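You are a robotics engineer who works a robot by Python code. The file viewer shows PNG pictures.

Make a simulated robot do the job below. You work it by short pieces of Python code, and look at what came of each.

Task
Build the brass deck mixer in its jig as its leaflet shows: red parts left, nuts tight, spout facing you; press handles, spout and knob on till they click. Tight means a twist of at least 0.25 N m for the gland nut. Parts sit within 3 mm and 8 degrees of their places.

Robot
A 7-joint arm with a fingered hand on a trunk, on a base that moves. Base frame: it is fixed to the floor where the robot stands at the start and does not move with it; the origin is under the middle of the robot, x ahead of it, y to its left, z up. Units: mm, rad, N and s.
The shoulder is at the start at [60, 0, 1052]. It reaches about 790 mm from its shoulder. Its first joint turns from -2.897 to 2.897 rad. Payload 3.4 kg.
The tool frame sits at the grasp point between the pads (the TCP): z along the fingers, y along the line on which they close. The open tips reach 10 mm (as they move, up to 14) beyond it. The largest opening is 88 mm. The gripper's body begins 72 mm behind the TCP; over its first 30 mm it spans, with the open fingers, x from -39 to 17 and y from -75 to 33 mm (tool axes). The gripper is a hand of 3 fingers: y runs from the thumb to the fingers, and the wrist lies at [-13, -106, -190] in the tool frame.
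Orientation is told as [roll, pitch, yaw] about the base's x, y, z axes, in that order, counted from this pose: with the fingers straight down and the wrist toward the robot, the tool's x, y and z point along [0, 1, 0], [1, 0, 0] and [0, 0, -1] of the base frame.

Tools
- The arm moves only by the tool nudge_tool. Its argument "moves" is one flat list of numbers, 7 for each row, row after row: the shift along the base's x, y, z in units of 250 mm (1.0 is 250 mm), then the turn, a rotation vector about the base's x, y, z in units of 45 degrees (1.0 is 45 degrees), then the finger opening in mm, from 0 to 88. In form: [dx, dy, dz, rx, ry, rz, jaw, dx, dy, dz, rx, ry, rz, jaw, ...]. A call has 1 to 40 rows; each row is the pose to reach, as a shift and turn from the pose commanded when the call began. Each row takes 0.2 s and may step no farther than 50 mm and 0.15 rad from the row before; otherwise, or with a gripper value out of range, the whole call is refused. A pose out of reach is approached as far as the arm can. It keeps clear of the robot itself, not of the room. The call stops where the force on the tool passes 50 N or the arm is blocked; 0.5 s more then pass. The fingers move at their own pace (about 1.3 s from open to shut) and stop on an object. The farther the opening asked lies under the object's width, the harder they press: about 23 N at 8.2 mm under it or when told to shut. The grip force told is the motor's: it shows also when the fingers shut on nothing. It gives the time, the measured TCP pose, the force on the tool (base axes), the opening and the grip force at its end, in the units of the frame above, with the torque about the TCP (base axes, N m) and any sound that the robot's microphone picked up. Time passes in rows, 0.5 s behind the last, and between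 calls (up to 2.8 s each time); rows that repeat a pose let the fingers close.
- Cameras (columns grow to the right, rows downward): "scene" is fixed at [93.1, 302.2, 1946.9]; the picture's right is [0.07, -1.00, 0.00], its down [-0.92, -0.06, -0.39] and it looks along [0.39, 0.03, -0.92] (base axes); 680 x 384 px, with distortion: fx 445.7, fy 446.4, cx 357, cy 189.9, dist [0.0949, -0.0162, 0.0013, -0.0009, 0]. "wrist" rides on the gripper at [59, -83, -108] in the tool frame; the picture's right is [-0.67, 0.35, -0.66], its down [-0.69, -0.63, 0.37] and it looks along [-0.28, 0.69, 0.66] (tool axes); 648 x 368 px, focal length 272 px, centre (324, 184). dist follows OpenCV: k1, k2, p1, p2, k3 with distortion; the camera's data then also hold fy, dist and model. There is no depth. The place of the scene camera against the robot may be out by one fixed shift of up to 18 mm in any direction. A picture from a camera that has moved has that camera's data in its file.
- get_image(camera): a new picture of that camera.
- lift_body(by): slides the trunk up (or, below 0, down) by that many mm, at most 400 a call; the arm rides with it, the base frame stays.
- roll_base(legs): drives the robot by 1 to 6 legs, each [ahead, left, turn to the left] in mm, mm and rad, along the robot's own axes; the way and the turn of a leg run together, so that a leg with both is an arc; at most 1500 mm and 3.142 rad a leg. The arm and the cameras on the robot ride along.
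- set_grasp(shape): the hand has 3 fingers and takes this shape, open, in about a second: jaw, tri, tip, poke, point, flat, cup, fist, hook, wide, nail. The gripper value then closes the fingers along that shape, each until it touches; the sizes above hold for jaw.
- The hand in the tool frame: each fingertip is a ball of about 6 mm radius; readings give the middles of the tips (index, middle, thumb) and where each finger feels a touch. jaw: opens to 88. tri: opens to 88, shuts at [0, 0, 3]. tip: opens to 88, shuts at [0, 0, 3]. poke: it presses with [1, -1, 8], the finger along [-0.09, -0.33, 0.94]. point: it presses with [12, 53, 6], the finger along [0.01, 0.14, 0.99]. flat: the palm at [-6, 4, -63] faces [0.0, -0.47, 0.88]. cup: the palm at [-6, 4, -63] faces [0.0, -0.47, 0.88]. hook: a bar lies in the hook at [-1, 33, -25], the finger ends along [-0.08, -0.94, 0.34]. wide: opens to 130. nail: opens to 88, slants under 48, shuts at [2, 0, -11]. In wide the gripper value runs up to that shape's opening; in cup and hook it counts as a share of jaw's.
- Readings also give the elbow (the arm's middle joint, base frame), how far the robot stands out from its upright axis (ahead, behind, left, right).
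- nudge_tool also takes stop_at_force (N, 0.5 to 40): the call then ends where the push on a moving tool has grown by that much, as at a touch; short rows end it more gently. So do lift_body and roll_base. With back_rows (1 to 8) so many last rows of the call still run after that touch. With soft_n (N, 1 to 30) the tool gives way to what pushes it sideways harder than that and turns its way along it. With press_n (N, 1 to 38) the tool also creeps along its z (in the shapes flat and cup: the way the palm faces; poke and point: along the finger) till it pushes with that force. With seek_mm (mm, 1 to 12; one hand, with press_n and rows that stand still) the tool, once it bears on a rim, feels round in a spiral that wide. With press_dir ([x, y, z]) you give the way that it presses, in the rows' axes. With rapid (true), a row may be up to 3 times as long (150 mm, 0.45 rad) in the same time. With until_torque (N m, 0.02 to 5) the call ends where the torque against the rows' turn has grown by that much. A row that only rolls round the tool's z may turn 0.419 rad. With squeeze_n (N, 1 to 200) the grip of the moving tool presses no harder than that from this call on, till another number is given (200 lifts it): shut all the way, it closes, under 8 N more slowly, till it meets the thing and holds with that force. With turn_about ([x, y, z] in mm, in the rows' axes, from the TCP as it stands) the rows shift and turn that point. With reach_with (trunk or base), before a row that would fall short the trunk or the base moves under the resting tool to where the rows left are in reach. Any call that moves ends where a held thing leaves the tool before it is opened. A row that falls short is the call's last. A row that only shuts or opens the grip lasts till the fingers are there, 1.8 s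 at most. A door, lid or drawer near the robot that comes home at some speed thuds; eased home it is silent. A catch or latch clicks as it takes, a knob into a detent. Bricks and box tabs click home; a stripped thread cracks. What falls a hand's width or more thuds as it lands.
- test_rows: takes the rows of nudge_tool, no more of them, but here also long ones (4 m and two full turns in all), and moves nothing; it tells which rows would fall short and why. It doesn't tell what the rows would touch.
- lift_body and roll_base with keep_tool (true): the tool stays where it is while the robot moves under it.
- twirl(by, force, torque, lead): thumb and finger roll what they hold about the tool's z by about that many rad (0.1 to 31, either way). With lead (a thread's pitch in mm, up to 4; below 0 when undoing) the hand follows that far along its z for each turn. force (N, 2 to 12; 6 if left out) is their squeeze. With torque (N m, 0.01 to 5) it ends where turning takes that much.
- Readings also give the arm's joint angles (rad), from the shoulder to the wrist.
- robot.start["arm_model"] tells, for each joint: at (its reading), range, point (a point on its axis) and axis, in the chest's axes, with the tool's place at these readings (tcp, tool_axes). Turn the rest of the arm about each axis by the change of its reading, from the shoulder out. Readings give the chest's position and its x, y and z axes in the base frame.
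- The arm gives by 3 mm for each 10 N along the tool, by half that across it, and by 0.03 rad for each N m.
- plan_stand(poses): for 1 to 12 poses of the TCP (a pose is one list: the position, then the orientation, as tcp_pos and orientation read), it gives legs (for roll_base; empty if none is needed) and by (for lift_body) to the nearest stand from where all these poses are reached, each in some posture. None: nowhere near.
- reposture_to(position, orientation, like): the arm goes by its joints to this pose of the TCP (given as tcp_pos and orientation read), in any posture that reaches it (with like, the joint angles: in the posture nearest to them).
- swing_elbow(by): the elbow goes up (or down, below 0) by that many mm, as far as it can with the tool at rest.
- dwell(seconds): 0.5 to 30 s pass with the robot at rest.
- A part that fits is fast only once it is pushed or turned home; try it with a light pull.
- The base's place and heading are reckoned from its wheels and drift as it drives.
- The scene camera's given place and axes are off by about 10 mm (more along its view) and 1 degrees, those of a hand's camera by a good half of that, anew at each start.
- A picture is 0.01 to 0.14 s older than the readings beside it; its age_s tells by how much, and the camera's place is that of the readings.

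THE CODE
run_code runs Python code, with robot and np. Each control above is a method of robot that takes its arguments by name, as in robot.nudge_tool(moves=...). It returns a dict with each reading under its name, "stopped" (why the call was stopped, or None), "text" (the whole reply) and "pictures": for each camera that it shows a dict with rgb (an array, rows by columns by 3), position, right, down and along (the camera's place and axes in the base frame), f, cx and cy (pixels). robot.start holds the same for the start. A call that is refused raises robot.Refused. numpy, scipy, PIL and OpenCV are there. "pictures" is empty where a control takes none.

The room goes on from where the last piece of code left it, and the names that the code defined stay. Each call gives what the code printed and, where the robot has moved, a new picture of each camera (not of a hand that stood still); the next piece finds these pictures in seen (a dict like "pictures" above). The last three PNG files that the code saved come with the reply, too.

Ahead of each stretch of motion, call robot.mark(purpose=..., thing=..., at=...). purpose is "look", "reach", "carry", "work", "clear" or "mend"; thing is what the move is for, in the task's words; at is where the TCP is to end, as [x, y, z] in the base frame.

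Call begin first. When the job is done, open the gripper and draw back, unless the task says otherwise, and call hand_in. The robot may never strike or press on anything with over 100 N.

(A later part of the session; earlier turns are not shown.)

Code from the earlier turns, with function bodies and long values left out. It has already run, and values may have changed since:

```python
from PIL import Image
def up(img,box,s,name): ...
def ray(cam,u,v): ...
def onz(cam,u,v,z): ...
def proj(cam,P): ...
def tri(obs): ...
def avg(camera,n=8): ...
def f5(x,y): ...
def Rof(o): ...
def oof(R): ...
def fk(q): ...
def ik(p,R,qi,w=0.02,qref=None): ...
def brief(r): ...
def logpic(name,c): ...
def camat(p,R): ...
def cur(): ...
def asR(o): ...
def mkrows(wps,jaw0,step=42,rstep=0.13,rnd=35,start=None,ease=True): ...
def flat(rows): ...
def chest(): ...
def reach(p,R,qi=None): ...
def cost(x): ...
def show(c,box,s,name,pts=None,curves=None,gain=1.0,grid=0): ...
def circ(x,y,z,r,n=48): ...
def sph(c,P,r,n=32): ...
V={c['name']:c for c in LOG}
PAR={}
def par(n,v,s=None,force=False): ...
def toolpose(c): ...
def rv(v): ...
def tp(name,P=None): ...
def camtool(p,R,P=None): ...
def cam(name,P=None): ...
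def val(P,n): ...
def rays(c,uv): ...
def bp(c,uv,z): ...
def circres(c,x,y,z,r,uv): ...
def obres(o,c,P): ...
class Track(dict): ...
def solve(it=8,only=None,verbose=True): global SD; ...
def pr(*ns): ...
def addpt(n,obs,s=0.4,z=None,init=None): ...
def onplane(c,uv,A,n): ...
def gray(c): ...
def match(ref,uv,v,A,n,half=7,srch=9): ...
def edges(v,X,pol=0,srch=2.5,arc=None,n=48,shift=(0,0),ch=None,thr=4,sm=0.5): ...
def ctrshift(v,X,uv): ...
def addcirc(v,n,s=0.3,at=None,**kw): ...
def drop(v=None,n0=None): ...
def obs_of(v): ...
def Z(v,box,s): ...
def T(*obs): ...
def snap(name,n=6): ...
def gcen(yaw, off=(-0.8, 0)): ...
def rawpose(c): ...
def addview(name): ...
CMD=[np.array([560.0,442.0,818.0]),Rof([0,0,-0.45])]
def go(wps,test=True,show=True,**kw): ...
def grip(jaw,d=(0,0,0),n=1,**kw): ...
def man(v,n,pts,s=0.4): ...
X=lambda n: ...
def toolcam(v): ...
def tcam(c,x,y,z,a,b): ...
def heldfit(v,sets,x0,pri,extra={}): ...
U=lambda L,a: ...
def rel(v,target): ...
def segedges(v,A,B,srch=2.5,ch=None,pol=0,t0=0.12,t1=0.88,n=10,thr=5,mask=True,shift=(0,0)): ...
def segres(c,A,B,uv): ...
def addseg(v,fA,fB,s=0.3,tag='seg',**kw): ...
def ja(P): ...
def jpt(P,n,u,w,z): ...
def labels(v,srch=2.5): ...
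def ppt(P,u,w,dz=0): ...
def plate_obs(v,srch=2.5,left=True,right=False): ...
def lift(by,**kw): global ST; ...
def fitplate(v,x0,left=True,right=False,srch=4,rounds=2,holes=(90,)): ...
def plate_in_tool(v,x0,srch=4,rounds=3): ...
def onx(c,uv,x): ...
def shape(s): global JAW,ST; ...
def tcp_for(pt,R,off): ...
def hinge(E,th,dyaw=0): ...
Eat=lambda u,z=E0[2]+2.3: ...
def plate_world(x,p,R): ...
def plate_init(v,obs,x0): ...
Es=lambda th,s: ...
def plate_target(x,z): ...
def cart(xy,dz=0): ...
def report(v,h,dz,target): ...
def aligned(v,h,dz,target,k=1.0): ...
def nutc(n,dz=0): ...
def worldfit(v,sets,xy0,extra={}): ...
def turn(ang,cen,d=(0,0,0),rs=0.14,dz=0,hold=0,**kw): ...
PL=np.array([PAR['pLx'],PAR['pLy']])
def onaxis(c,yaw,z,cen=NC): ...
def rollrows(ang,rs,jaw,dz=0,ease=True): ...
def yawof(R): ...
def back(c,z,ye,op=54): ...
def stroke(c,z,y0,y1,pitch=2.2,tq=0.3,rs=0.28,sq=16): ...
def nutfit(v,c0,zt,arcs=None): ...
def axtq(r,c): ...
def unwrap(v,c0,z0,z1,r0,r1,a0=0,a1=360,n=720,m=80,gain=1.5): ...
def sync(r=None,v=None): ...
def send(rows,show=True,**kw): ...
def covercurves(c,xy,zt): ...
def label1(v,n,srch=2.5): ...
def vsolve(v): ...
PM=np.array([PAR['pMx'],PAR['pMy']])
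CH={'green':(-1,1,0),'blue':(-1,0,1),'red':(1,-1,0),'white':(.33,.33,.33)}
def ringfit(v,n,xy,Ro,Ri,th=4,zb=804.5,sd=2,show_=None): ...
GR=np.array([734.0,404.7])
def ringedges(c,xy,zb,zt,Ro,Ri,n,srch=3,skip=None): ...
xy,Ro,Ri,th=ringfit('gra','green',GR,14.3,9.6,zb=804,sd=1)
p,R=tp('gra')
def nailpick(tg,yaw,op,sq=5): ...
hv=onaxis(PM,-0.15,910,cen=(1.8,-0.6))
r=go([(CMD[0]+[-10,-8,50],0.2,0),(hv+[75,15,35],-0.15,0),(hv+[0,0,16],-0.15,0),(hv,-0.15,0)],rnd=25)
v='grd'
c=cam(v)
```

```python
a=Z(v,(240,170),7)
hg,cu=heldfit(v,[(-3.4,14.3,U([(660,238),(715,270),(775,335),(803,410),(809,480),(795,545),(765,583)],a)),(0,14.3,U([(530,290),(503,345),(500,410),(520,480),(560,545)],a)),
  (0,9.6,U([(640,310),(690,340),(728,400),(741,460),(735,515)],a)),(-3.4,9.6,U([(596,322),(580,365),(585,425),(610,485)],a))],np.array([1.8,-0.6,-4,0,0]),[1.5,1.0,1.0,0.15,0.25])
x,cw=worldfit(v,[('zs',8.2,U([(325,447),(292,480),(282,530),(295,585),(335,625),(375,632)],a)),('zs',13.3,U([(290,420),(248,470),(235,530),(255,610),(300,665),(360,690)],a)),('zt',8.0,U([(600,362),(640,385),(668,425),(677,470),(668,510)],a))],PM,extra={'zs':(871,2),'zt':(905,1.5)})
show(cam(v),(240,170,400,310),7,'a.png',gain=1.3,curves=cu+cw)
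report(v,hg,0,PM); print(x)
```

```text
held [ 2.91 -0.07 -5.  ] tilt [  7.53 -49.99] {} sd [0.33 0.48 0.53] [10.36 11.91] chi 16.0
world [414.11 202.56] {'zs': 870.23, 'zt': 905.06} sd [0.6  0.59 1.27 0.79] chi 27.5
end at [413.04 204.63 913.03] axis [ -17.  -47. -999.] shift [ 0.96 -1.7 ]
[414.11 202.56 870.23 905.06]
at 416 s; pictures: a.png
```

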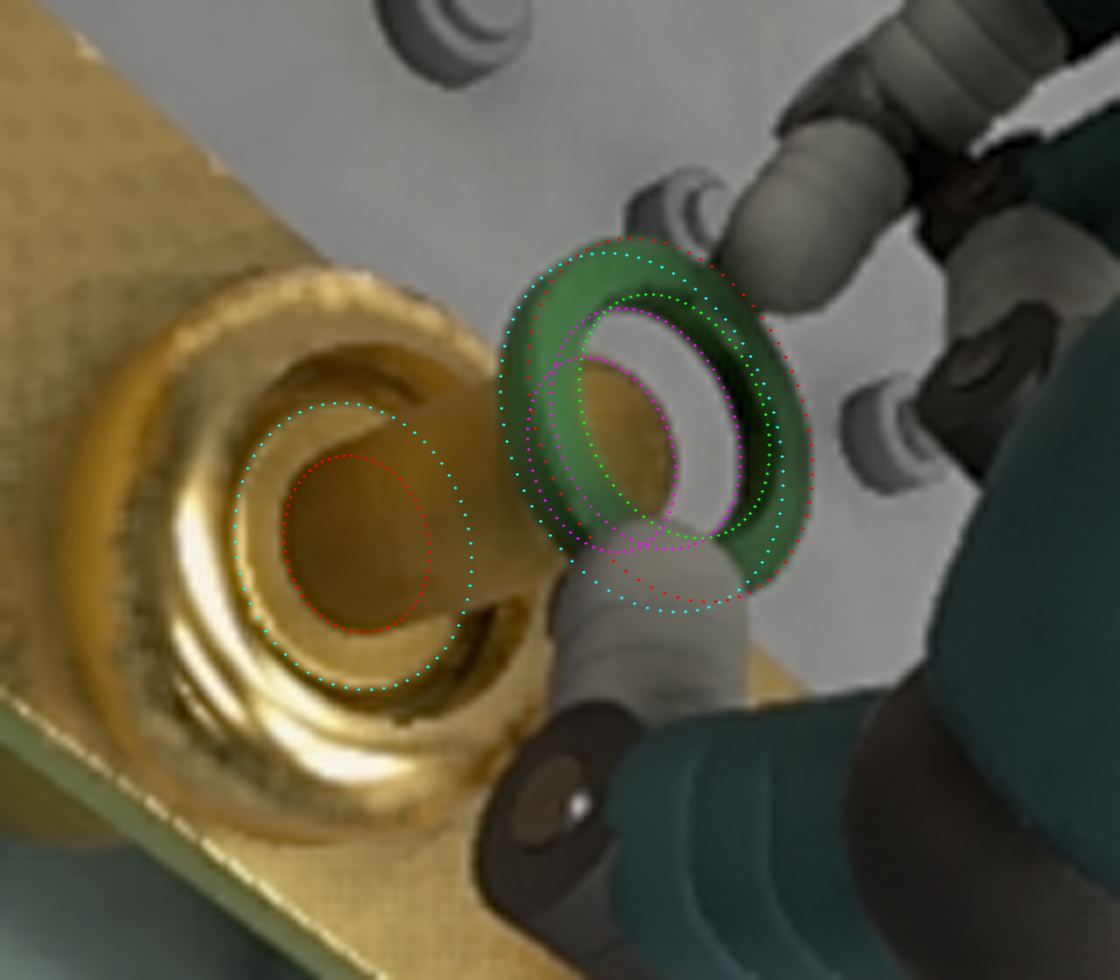

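```python
d=np.array([1.05,-1.9,0]); z0=CMD[0][2]
r=go([(CMD[0]+d+[0,0,-2],CMD[1],0),(CMD[0]+d+[0,0,-(913-877)],CMD[1],0)],step=3.5,stop_at_force=2,rnd=1); print('ring z',913-(z0-CMD[0][2]))
c=snap('gre'); show(c,(240,150,420,310),6,'a.png',gain=1.4)
```

```text
stop: stopped in row 12: the force on the tool changed by as much as was asked; the commanded pose now lies on the row's line, as far along as the tool got | t 419.1 tcp [416.0, 200.6, 878.3] o [0.002, 0.003, -0.144] F [0.3, -0.6, -0.2] T [-0.01, -0.02, 0.03] gap 23.2 gf 4.9
    fingertips: [[2.5, 16.4, -11.4], [-7.5, -1.8, -47.6], [0.7, -18.7, -11.5]] | touch: [[0.7, 13.4, -6.3], [-4.3, 1.2, -27.3], [1.6, -15.0, -5.9]] | stops so far: 1 | CMD [415.37 199.16 878.33]
ring z 881.3334259829937
at 419 s; pictures: scene, wrist, a.png
```

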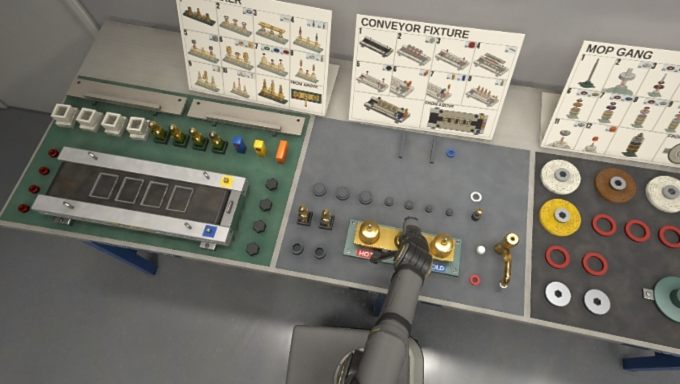

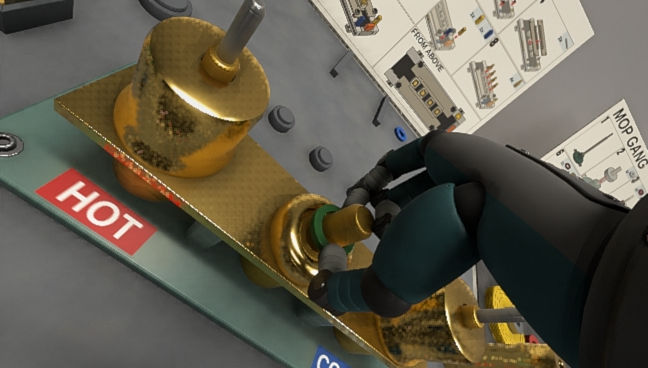

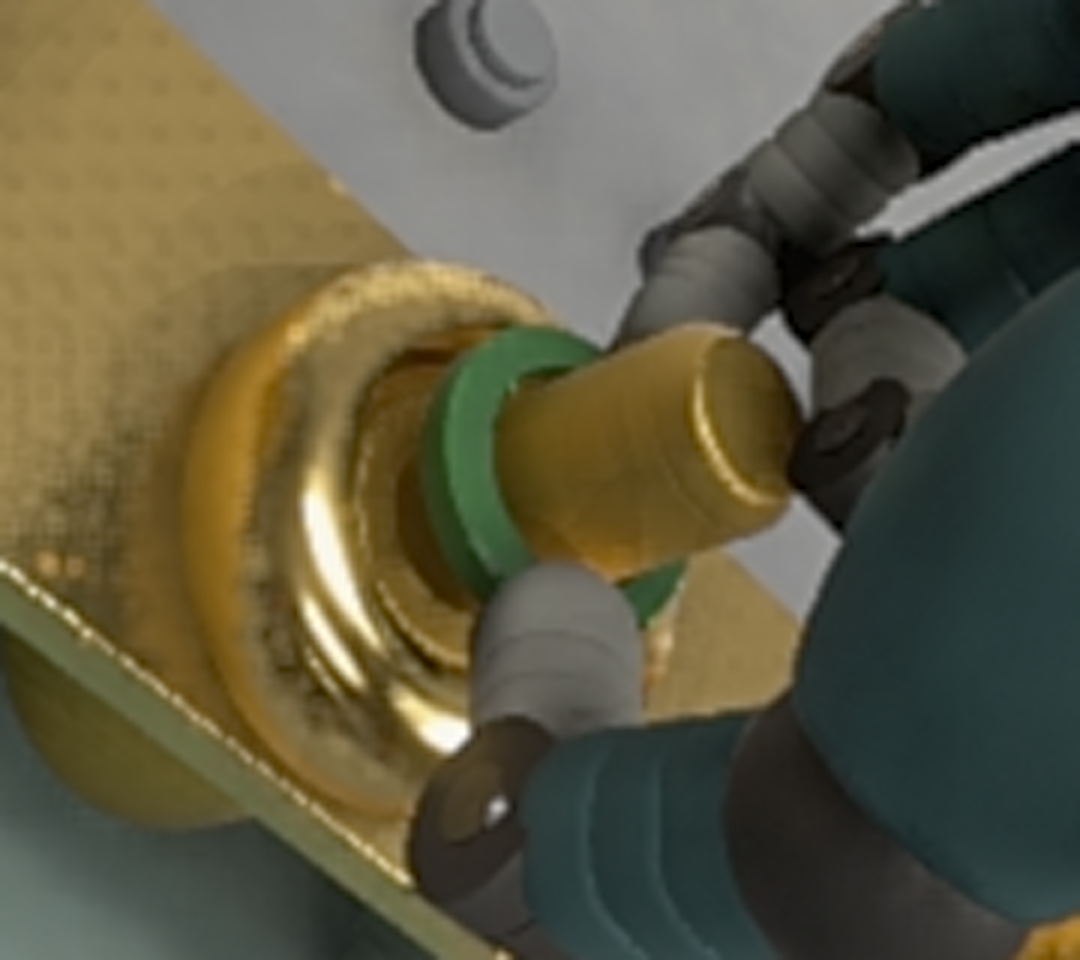

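```python
robot.mark(purpose='clear',thing='green ring',at=[PM[0],PM[1],940])
r=grip(36,d=(0,0,1.0),n=2)
c=snap('grf'); show(c,(240,150,420,310),6,'a.png',gain=1.4,curves=[proj(c,circ(*PM,870.2+3.5,14.3))])
```

```text
stop: None | t 420.2 tcp [416.4, 199.3, 879.2] o [0.002, 0.001, -0.144] F [-0.7, -1.7, 2.2] T [0.08, 0.04, 0.0] gap 35.9 gf 0.0
    fingertips: [[1.6, 22.6, -10.7], [-6.1, -2.6, -43.9], [-0.6, -25.1, -11.1]] | touch: [-, [-2.7, -0.8, -25.5], -] | stops so far: 1 | CMD [415.37 199.16 879.33]
at 420 s; pictures: scene, wrist, a.png
```

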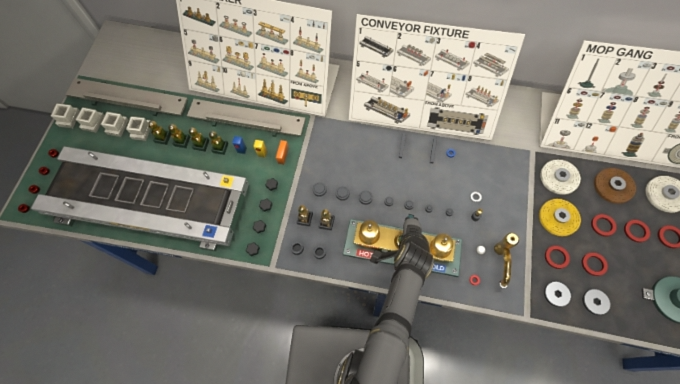

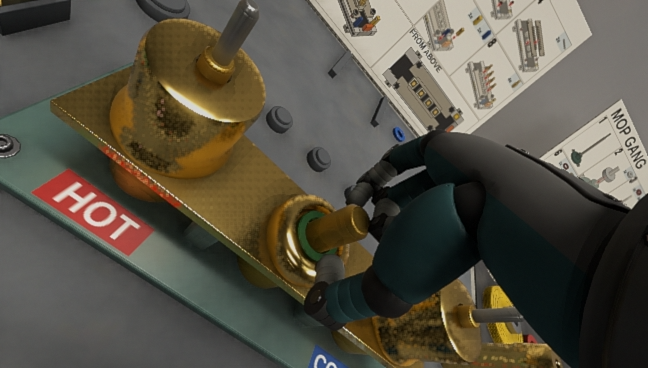

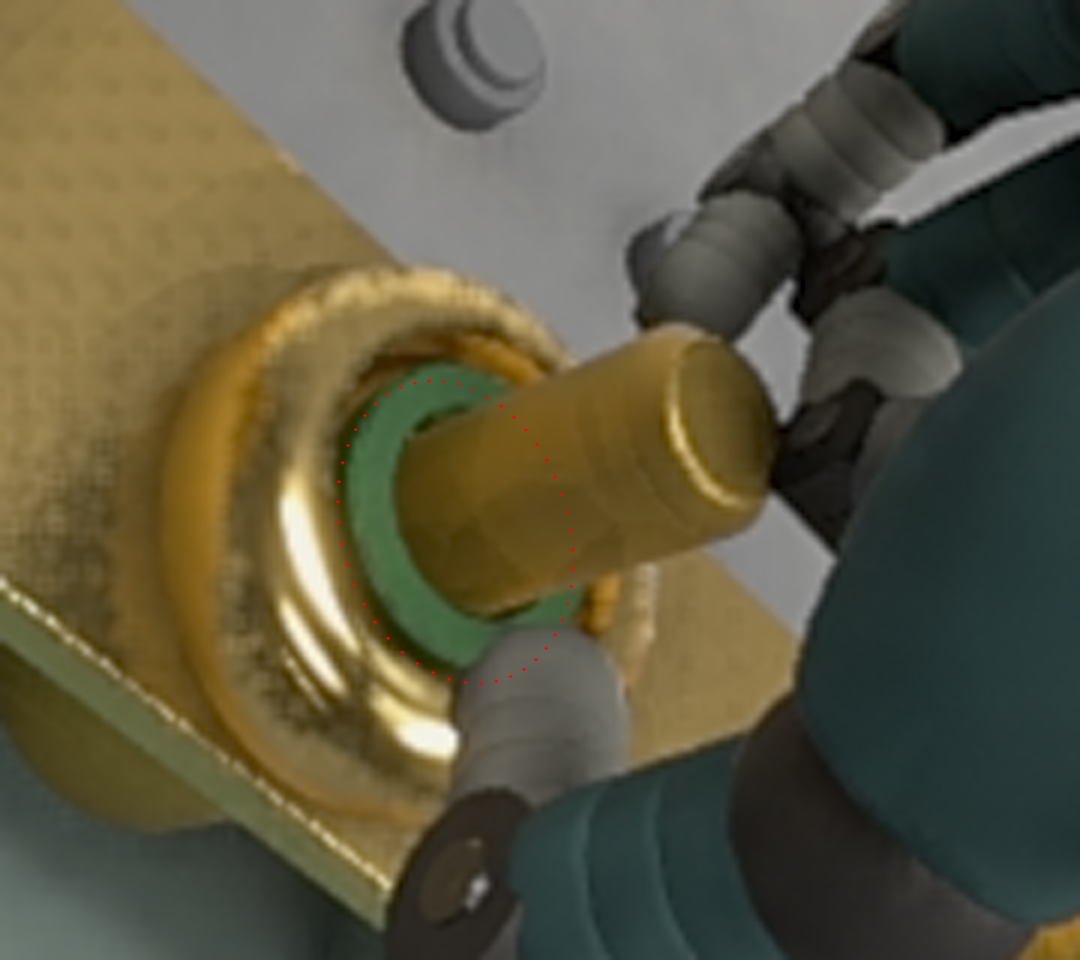

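```python
vis=[]
for v in V:
    if v[0]=='S' : continue
    try: c=cam(v)
    except Exception as e: continue
    P=np.array([[428,-50,905],[330,-42,880],[428,-50,810]]); d=(P-c['position'])@c['along']; u=proj(c,P)
    if (d>0).all() and ((u[:,0]>0)&(u[:,0]<648)&(u[:,1]>0)&(u[:,1]<368)).sum()>=2: vis.append((v,u.round().tolist(),d.round().tolist()))
for q in vis: print(q)
c=avg('scene',12); V['S4']=c; show(cam('S4'),(420,180,550,310),8,'a.png',grid=20)
```

```text
('start', [[428.0, 268.0], [410.0, 309.0], [392.0, 274.0]], [601.0, 547.0, 663.0])
('stand', [[490.0, 348.0], [480.0, 392.0], [452.0, 347.0]], [657.0, 603.0, 720.0])
('pL1', [[506.0, 235.0], [513.0, 313.0], [442.0, 249.0]], [382.0, 359.0, 445.0])
('pL2', [[554.0, 224.0], [565.0, 310.0], [477.0, 241.0]], [344.0, 321.0, 408.0])
('cB3', [[448.0, 315.0], [415.0, 452.0], [368.0, 319.0]], [247.0, 197.0, 309.0])
('cB4', [[483.0, 314.0], [454.0, 466.0], [389.0, 317.0]], [226.0, 177.0, 289.0])
('n1g', [[542.0, 339.0], [542.0, 446.0], [462.0, 338.0]], [322.0, 278.0, 384.0])
('n1h', [[542.0, 340.0], [543.0, 447.0], [462.0, 339.0]], [322.0, 278.0, 384.0])
('c0', [[542.0, 339.0], [542.0, 447.0], [461.0, 338.0]], [322.0, 278.0, 384.0])
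('n2f', [[468.0, 263.0], [458.0, 394.0], [384.0, 278.0]], [248.0, 208.0, 311.0])
('n2g', [[471.0, 252.0], [464.0, 382.0], [387.0, 269.0]], [248.0, 211.0, 311.0])
('n2h', [[479.0, 257.0], [473.0, 390.0], [392.0, 273.0]], [245.0, 206.0, 308.0])
('s2c', [[416.0, 256.0], [405.0, 366.0], [351.0, 270.0]], [288.0, 253.0, 351.0])
('s2d', [[454.0, 250.0], [445.0, 371.0], [375.0, 264.0]], [261.0, 227.0, 324.0])
('s2e', [[461.0, 249.0], [452.0, 372.0], [379.0, 263.0]], [256.0, 223.0, 319.0])
('s2f', [[461.0, 248.0], [453.0, 372.0], [380.0, 263.0]], [256.0, 223.0, 319.0])
('brc', [[503.0, 362.0], [485.0, 495.0], [418.0, 356.0]], [269.0, 219.0, 332.0])
('brd', [[562.0, 368.0], [553.0, 523.0], [455.0, 358.0]], [237.0, 189.0, 301.0])
('grd', [[518.0, 362.0], [503.0, 502.0], [428.0, 356.0]], [259.0, 209.0, 322.0])
('gre', [[558.0, 367.0], [551.0, 525.0], [452.0, 360.0]], [236.0, 186.0, 299.0])
('grf', [[554.0, 367.0], [546.0, 524.0], [449.0, 360.0]], [237.0, 187.0, 300.0])
at 420 s; pictures: a.png
```

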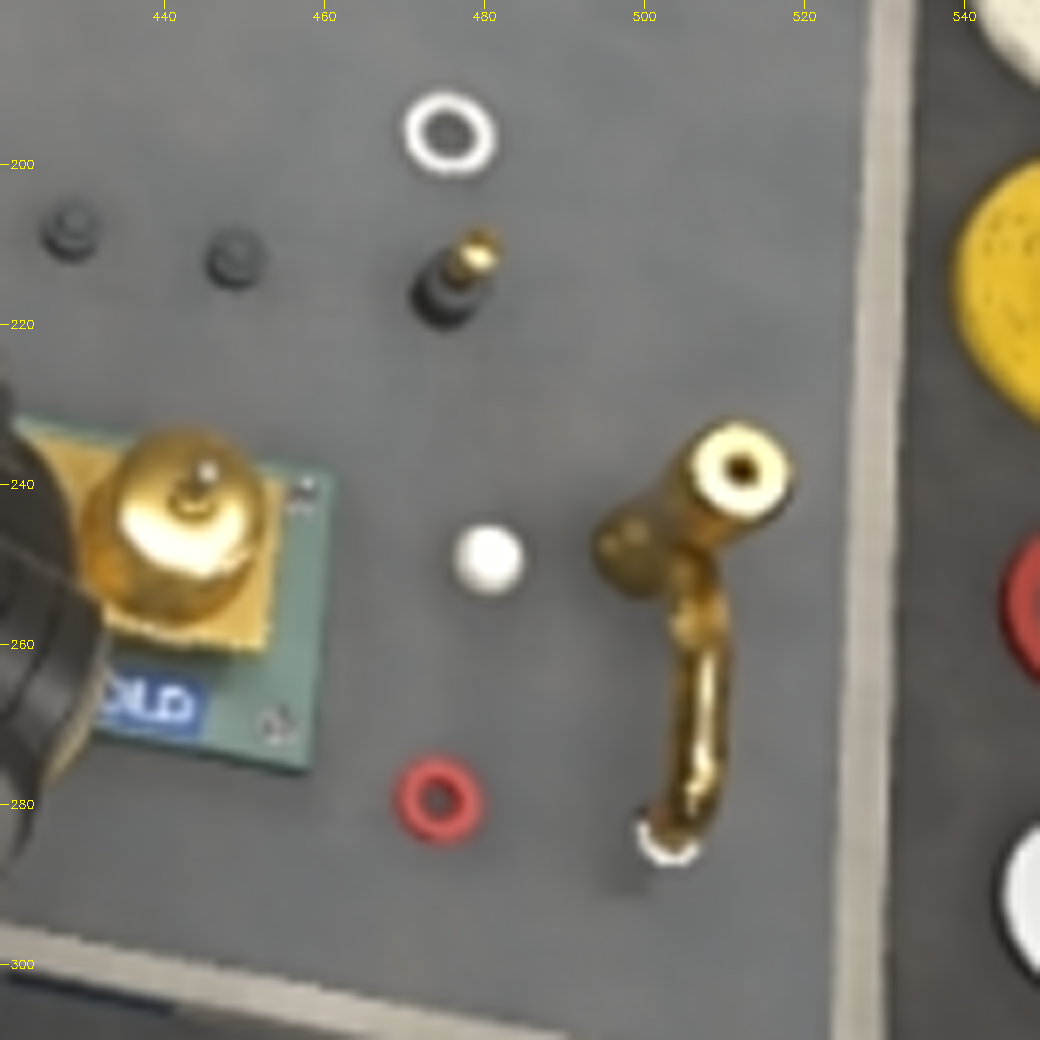

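```python
def mont(items,name='t.png',cols=None):
    ims=[]
    for it in items:
        v,box,s=it[:3]; kw=it[3] if len(it)>3 else {}
        show(cam(v),box,s,name,**{'gain':1.3,**kw}); ims.append(np.array(Image.open(name)))
    H=max(i.shape[0] for i in ims); ims=[np.pad(i,((0,H-i.shape[0]),(0,4),(0,0))) for i in ims]
    Image.fromarray(np.hstack(ims)).save(name)
mont([('start',(360,245,450,335),8,dict(grid=20)),('pL2',(440,190,600,350),5,dict(grid=20))],'a.png')
mont([('s2c',(330,180,460,368),5,dict(grid=20)),('cB3',(330,260,480,368),6,dict(grid=20))],'b.png')
```

```text
at 420 s; pictures: a.png, b.png
```

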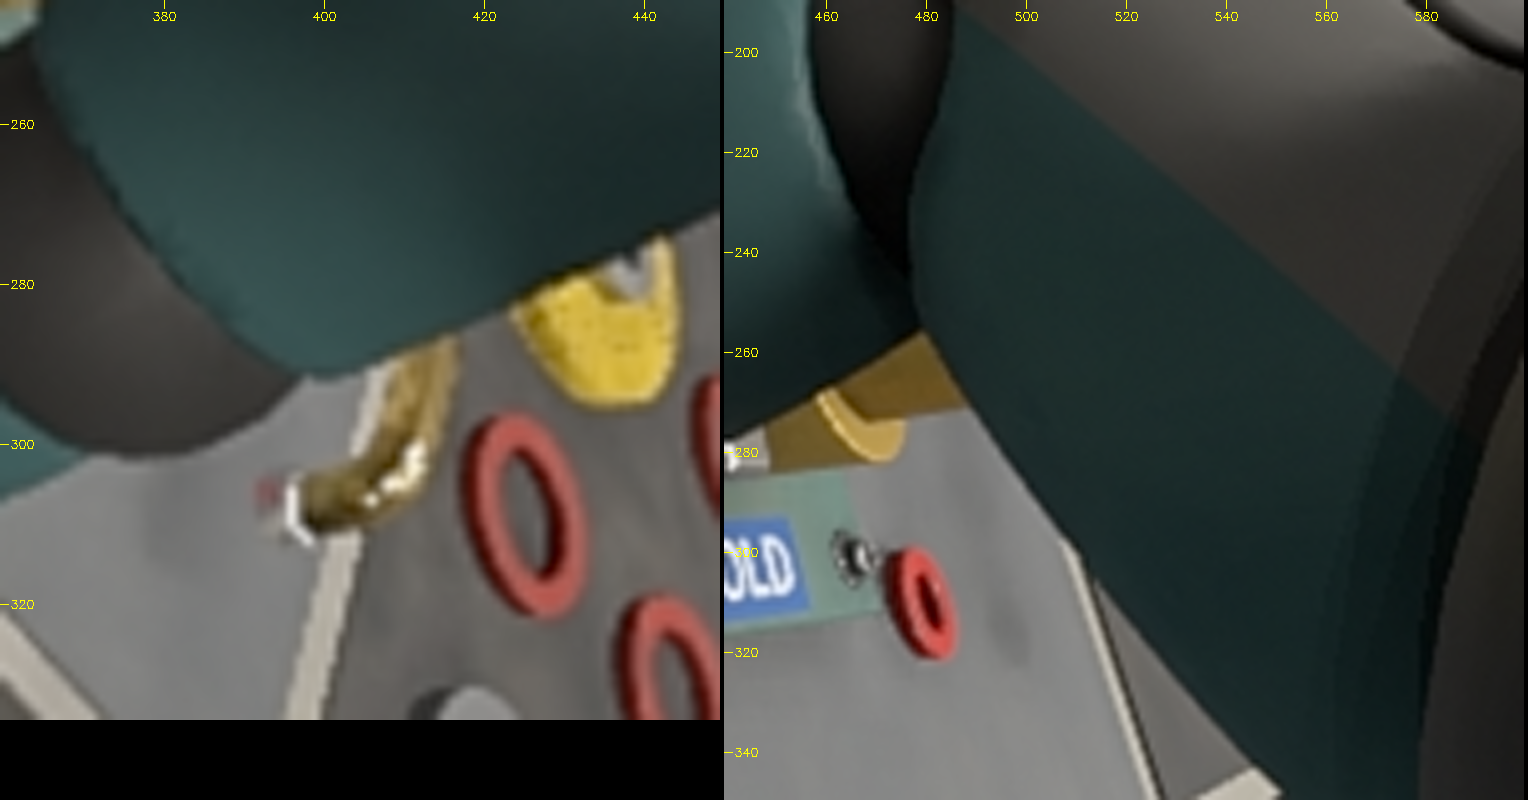

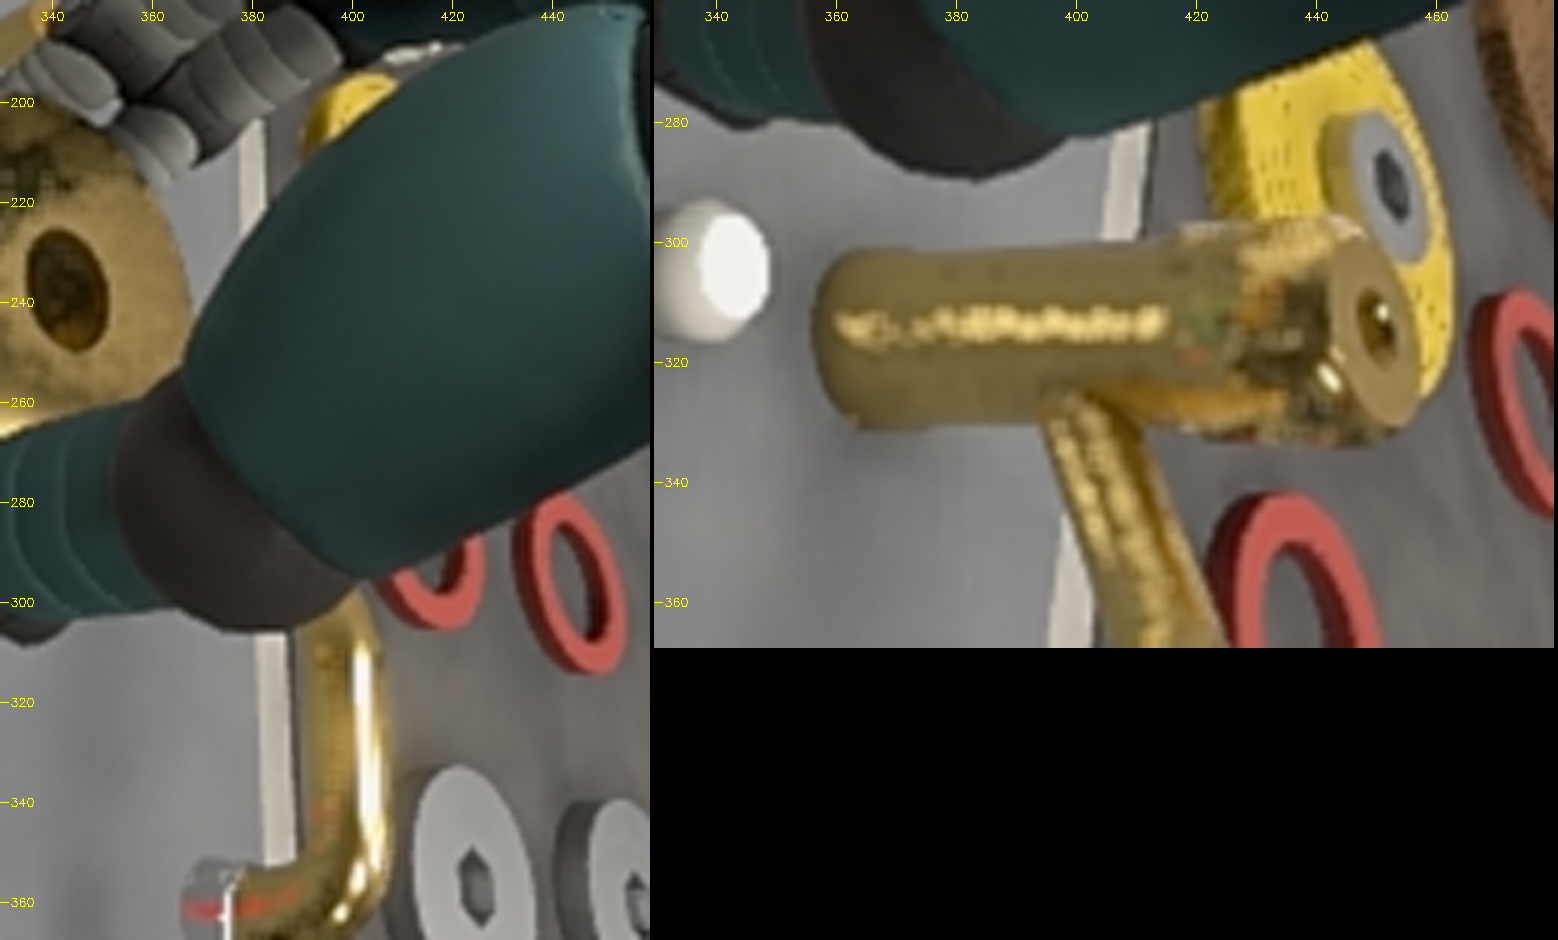

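```python
print('aerator',T(('s2c',375,358),('start',396,307),('S4',503,284.5)))
RD=np.array([344.2,18.6]); print(bp(cam('S4'),[[474.2,279.4]],808))
hv=onaxis(RD,0.0,809,cen=(1.8,-0.3))
wp=[(np.r_[CMD[0][:2],950],-0.15,36),(np.r_[352,45,958],-0.03,36),(hv+[0,0,85],0.0,36),(hv,0.0,36)]
go(wp+[(hv-[0,0,12],0.0,36)],test='only',rnd=30)
```

```text
aerator (array([333.31, -40.62, 846.01]), [1.3, 1.7, 3.0])
[[345.12  18.26 808.  ]]
TEST: 11 every row is in reach
fingertips at the last pose, as now bent (base frame): [[367.0, 18.0, 807.0], [341.0, 10.0, 840.0], [319.0, 17.0, 807.0]]
at 420 s; pictures: scene, wrist
```

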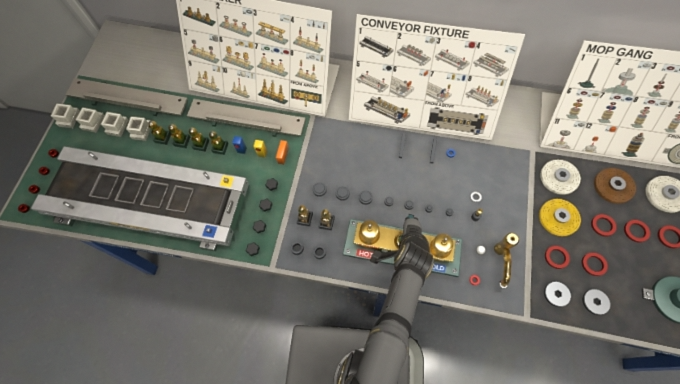

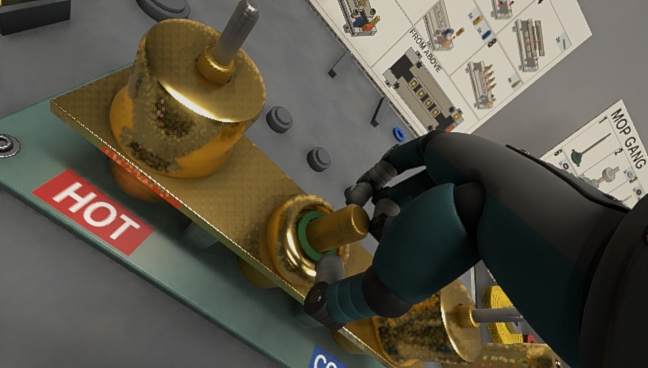

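```python
for z in (870,876,882):
    print(z,bp(cam('S4'),[[507.0,262],[506.5,270],[506.2,277]],z)[:,:2].round(1).tolist(),bp(cam('s2c'),[[397,310],[398.5,330],[398.5,345]],z)[:,:2].round(1).tolist(),bp(cam('n2f'),[[452,330],[455,350]],z)[:,:2].round(1).tolist())
def spoutpts(xy,zb,hd):
    prof=[(14,57),(30,66),(45,73),(65,73),(85,72),(95,62),(98,45),(98,35)]
    return np.array([[xy[0]-r_*np.cos(hd),xy[1]-r_*np.sin(hd),zb+z_] for r_,z_ in prof])
SP=np.array([PAR['spoutx'],PAR['spouty']]); P=spoutpts(SP,804,-0.11)
mont([('S4',(480,225,530,300),10,dict(pts=proj(cam('S4'),P))),('s2c',(350,280,430,368),8,dict(pts=proj(cam('s2c'),P))),('n2f',(400,260,490,368),7,dict(pts=proj(cam('n2f'),P)))],'a.png')
```

```text
870 [[380.3, -46.2], [360.5, -43.8], [343.6, -42.1]] [[378.2, -54.3], [359.5, -52.7], [346.3, -49.7]] [[376.4, -69.2], [360.4, -68.7]]
876 [[378.6, -44.3], [359.0, -41.9], [342.1, -40.2]] [[377.6, -45.9], [359.4, -44.3], [346.7, -41.4]] [[375.1, -57.2], [359.8, -56.8]]
882 [[377.0, -42.4], [357.5, -40.0], [340.7, -38.3]] [[376.9, -37.5], [359.4, -35.9], [347.1, -33.1]] [[373.9, -45.3], [359.3, -45.0]]
at 420 s; pictures: a.png
```

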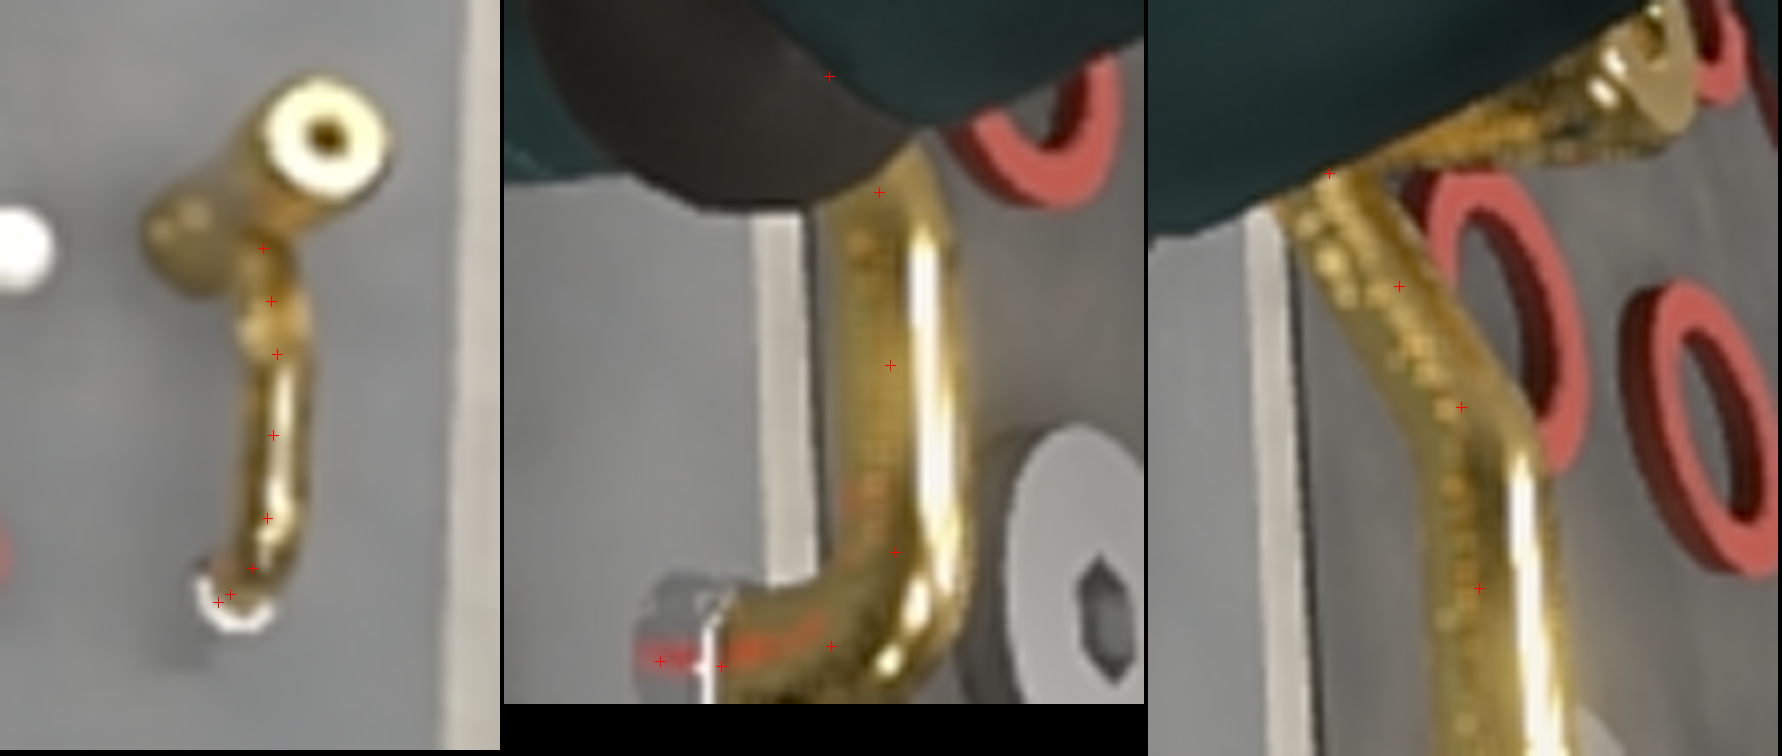

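```python
robot.mark(purpose='reach',thing='red ring',at=[RD[0],RD[1],798])
wp[-1]=(hv+[0,0,2],0.0,36)
r=go(wp,rnd=30)
v='rda'; c=snap(v); sync(v=v)
xy,Ro,Ri,th=ringfit(v,'red',RD,12.5,6.6,zb=804,sd=1); p,R=tp(v); print(p,'ring in tool',R.T@(np.r_[xy,804]-p))
```

```text
stop: None | t 423.0 tcp [343.9, 16.2, 809.0] o [0.001, -0.003, 0.006] F [-0.2, 0.2, 0.3] T [0.01, 0.0, 0.01] gap 36.8 gf 0.2
    fingertips: [[0.3, 24.2, -11.0], [-6.9, -2.8, -39.0], [0.8, -25.6, -11.3]] | stops so far: 1 | CMD [344.5  16.8 811. ]
world [345.8   16.88] {'Ro': 12.64, 'Ri': 6.45, 'th': 4.77} sd [0.19 0.14 0.19 0.15 0.42] chi 18.8
world [346.01  16.71] {'Ro': 12.84, 'Ri': 6.22, 'th': 4.27} sd [0.18 0.14 0.19 0.14 0.4 ] chi 19.4
[343.71  16.01 808.81] ring in tool [0.69 2.29 4.82]
at 423 s; pictures: scene, wrist, t.png
```

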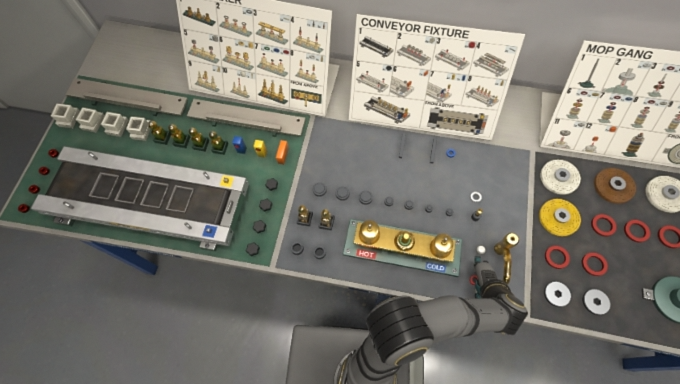

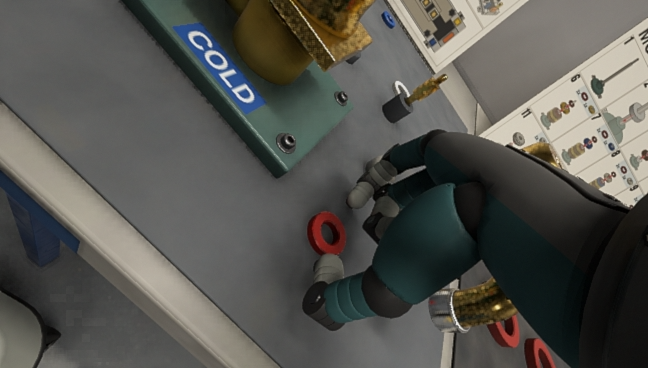

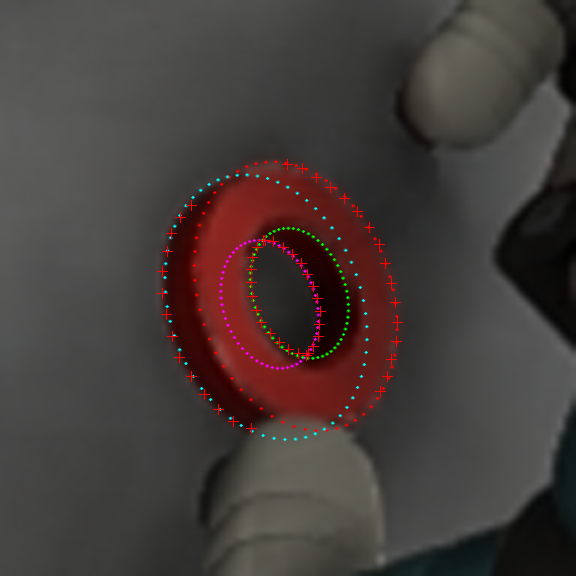

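```python
r=nailpick(CMD[0]+asR(0.0)@[1.0-2.3,2.0+0.3,0],0.0,36)
if r['finger_gap']>15 and not r['stopped']:
    robot.mark(purpose='carry',thing='red ring',at=[PL[0],PL[1],905])
    r=go([(CMD[0]+[0,0,24],CMD[1],0)],step=8,ease=False)
    c=snap('rdc'); show(c,(290,160,410,300),7,'b.png',gain=1.8)
```

```text
stop: None | t 424.8 tcp [346.5, 16.4, 801.6] o [0.001, 0.004, -0.003] F [0.7, -0.6, 0.9] T [0.01, 0.0, -0.03] gap 36.8 gf 0.1
    fingertips: [[0.3, 24.2, -11.0], [-6.9, -2.8, -39.0], [0.8, -25.6, -11.3]] | stops so far: 1 | CMD [346.11  14.8  801.  ]
stop: None | t 426.0 tcp [345.7, 16.6, 798.0] o [0.001, 0.002, -0.003] F [0.9, -0.1, 2.4] T [0.01, -0.05, 0.02] gap 36.7 gf 0.1
    mean force: [0.09, 0.02, 0.24] | fingertips: [[0.3, 24.2, -11.0], [-6.9, -2.8, -39.0], [0.8, -25.6, -11.3]] | touch: [[3.4, 20.5, -3.7], -, -] | stops so far: 1 | CMD [346.11  14.8  798.  ]
stop: None | t 427.7 tcp [345.7, 16.4, 797.6] o [0.001, 0.004, -0.003] F [0.9, 0.5, 0.4] T [0.01, 0.01, -0.01] gap 21.2 gf 4.9
    mean force: [1.56, -0.24, 2.81] | fingertips: [[1.3, 16.3, -10.4], [-6.9, -2.8, -44.6], [1.6, -17.0, -11.6]] | touch: [[2.1, 12.9, -9.5], -, [2.0, -12.6, -10.8]] | stops so far: 1 | CMD [346.11  14.8  797.6 ]
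stop: None | t 428.9 tcp [344.8, 16.9, 821.7] o [-0.001, 0.004, -0.003] F [0.0, -0.4, -0.6] T [-0.01, 0.01, -0.01] gap 20.5 gf 5.0
    fingertips: [[1.3, 16.3, -10.4], [-6.9, -1.4, -48.1], [1.6, -17.0, -11.6]] | touch: [[0.9, 12.6, -8.0], -, [0.8, -12.9, -6.1]] | stops so far: 1 | CMD [346.11  14.8  821.6 ]
at 429 s; pictures: scene, wrist, b.png
```

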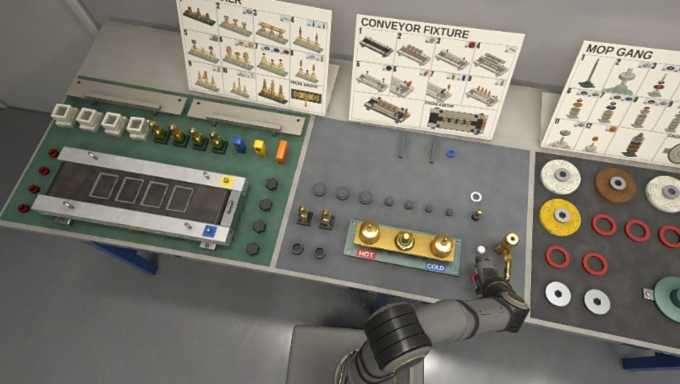

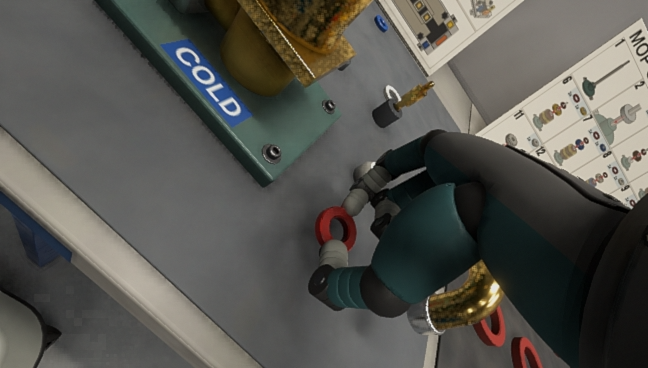

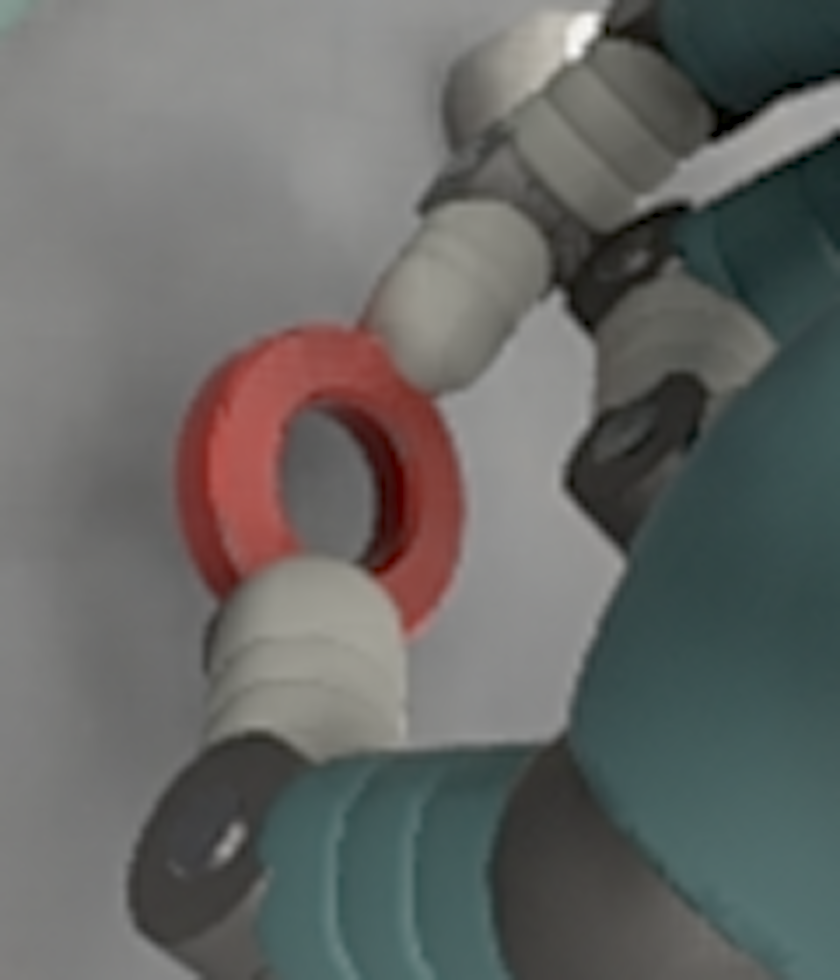

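```python
CMD[0][:2]+=[-0.7,1.4]
hv=onaxis(PL,0.05,943,cen=(1.5,-0.2))
r=go([(np.r_[CMD[0][:2],945],0.0,0),(np.r_[375,140,968],0.0,0),(hv+[-4,-12,20],0.05,0),(hv,0.05,0)],rnd=30)
v='rdd'; c=snap(v); label1(v,'hot'); vsolve(v); c=cam(v); show(c,(250,180,380,290),9,'a.png',gain=1.4,curves=[proj(c,circ(*PL,937.5,3.5,n=24)),proj(c,circ(*PL,914,5.6,n=24)),proj(c,circ(*PL,908.3,22.1))])
```

```text
stop: None | t 432.3 tcp [423.2, 291.5, 942.3] o [0.002, 0.005, 0.043] F [0.1, 0.3, 0.2] T [0.03, 0.01, 0.0] gap 20.2 gf 5.8
    fingertips: [[1.5, 14.6, -11.0], [-6.9, -1.4, -48.1], [1.6, -17.0, -11.6]] | touch: [[2.4, 11.6, -9.1], -, [0.3, -13.7, -5.6]] | stops so far: 1 | CMD [424.12 290.65 943.  ]
rdd [423.32 291.08 943.01] [ 1.34  4.92 43.16] CMD [424.12 290.65 943.  ]
at 432 s; pictures: scene, wrist, a.png
```

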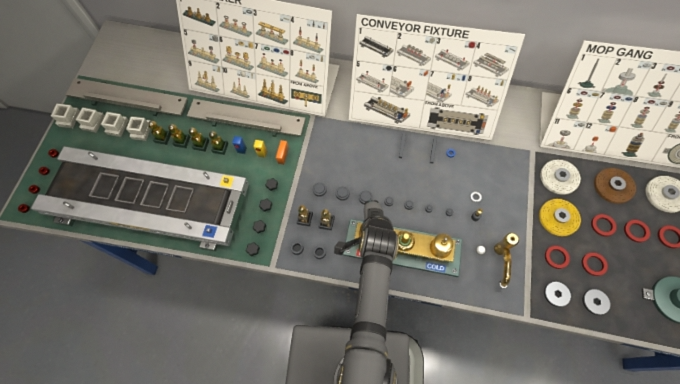

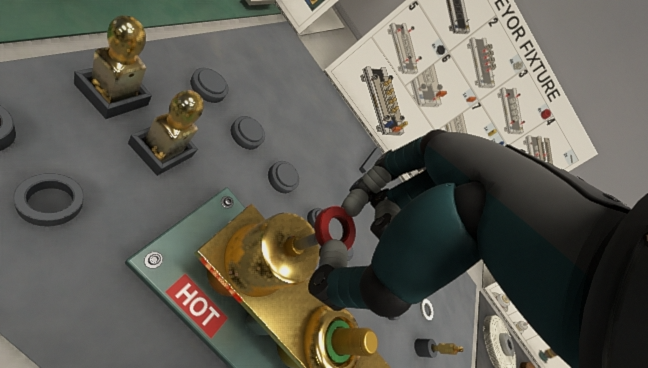

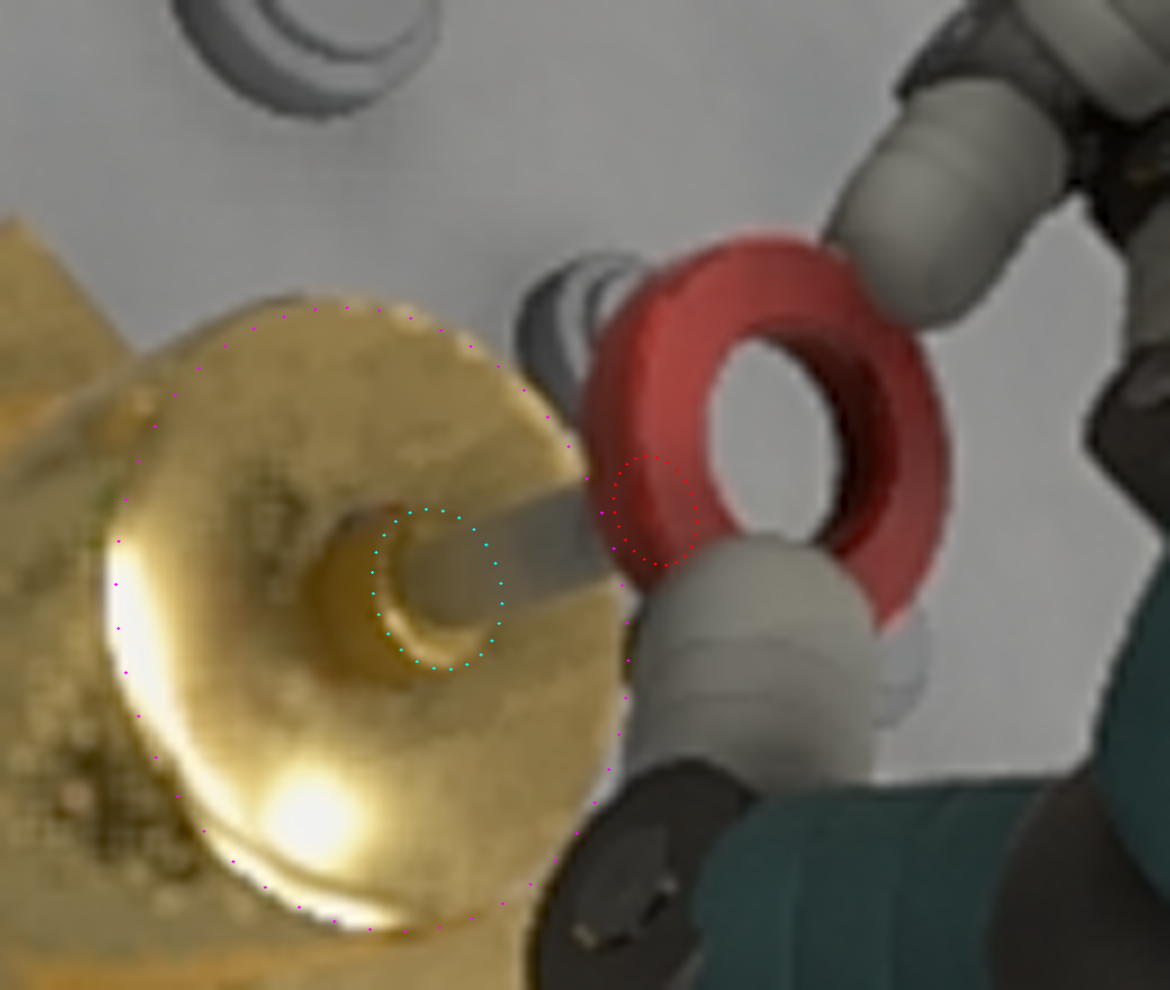

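```python
a=Z(v,(250,180),9)
hr,cu=heldfit(v,[(-4.0,12.6,U([(775,233),(820,245),(915,335),(942,410),(950,480),(935,560),(895,618)],a)),(0,12.6,U([(640,285),(598,345),(581,420),(592,510),(630,585)],a)),
  (0,6.5,U([(765,337),(805,368),(832,425),(838,480),(828,525)],a)),(-4.0,6.5,U([(730,352),(708,400),(708,460),(728,515)],a))],np.array([1.5,-0.8,-5,0,0]),[1.2,0.6,0.8,0.2,0.25])
show(cam(v),(250,180,380,290),9,'a.png',gain=1.4,curves=cu)
B,ax_,d=report(v,hr,-2,PL)
```

```text
held [ 2.4   1.14 -4.72] tilt [-177.86   -7.25] {} sd [0.33 0.5  0.53] [17.89 17.46] chi 33.3
end at [424.03 293.52 949.7 ] axis [ 172.    2. -985.] shift [-0.19 -1.38]
at 432 s; pictures: a.png
```

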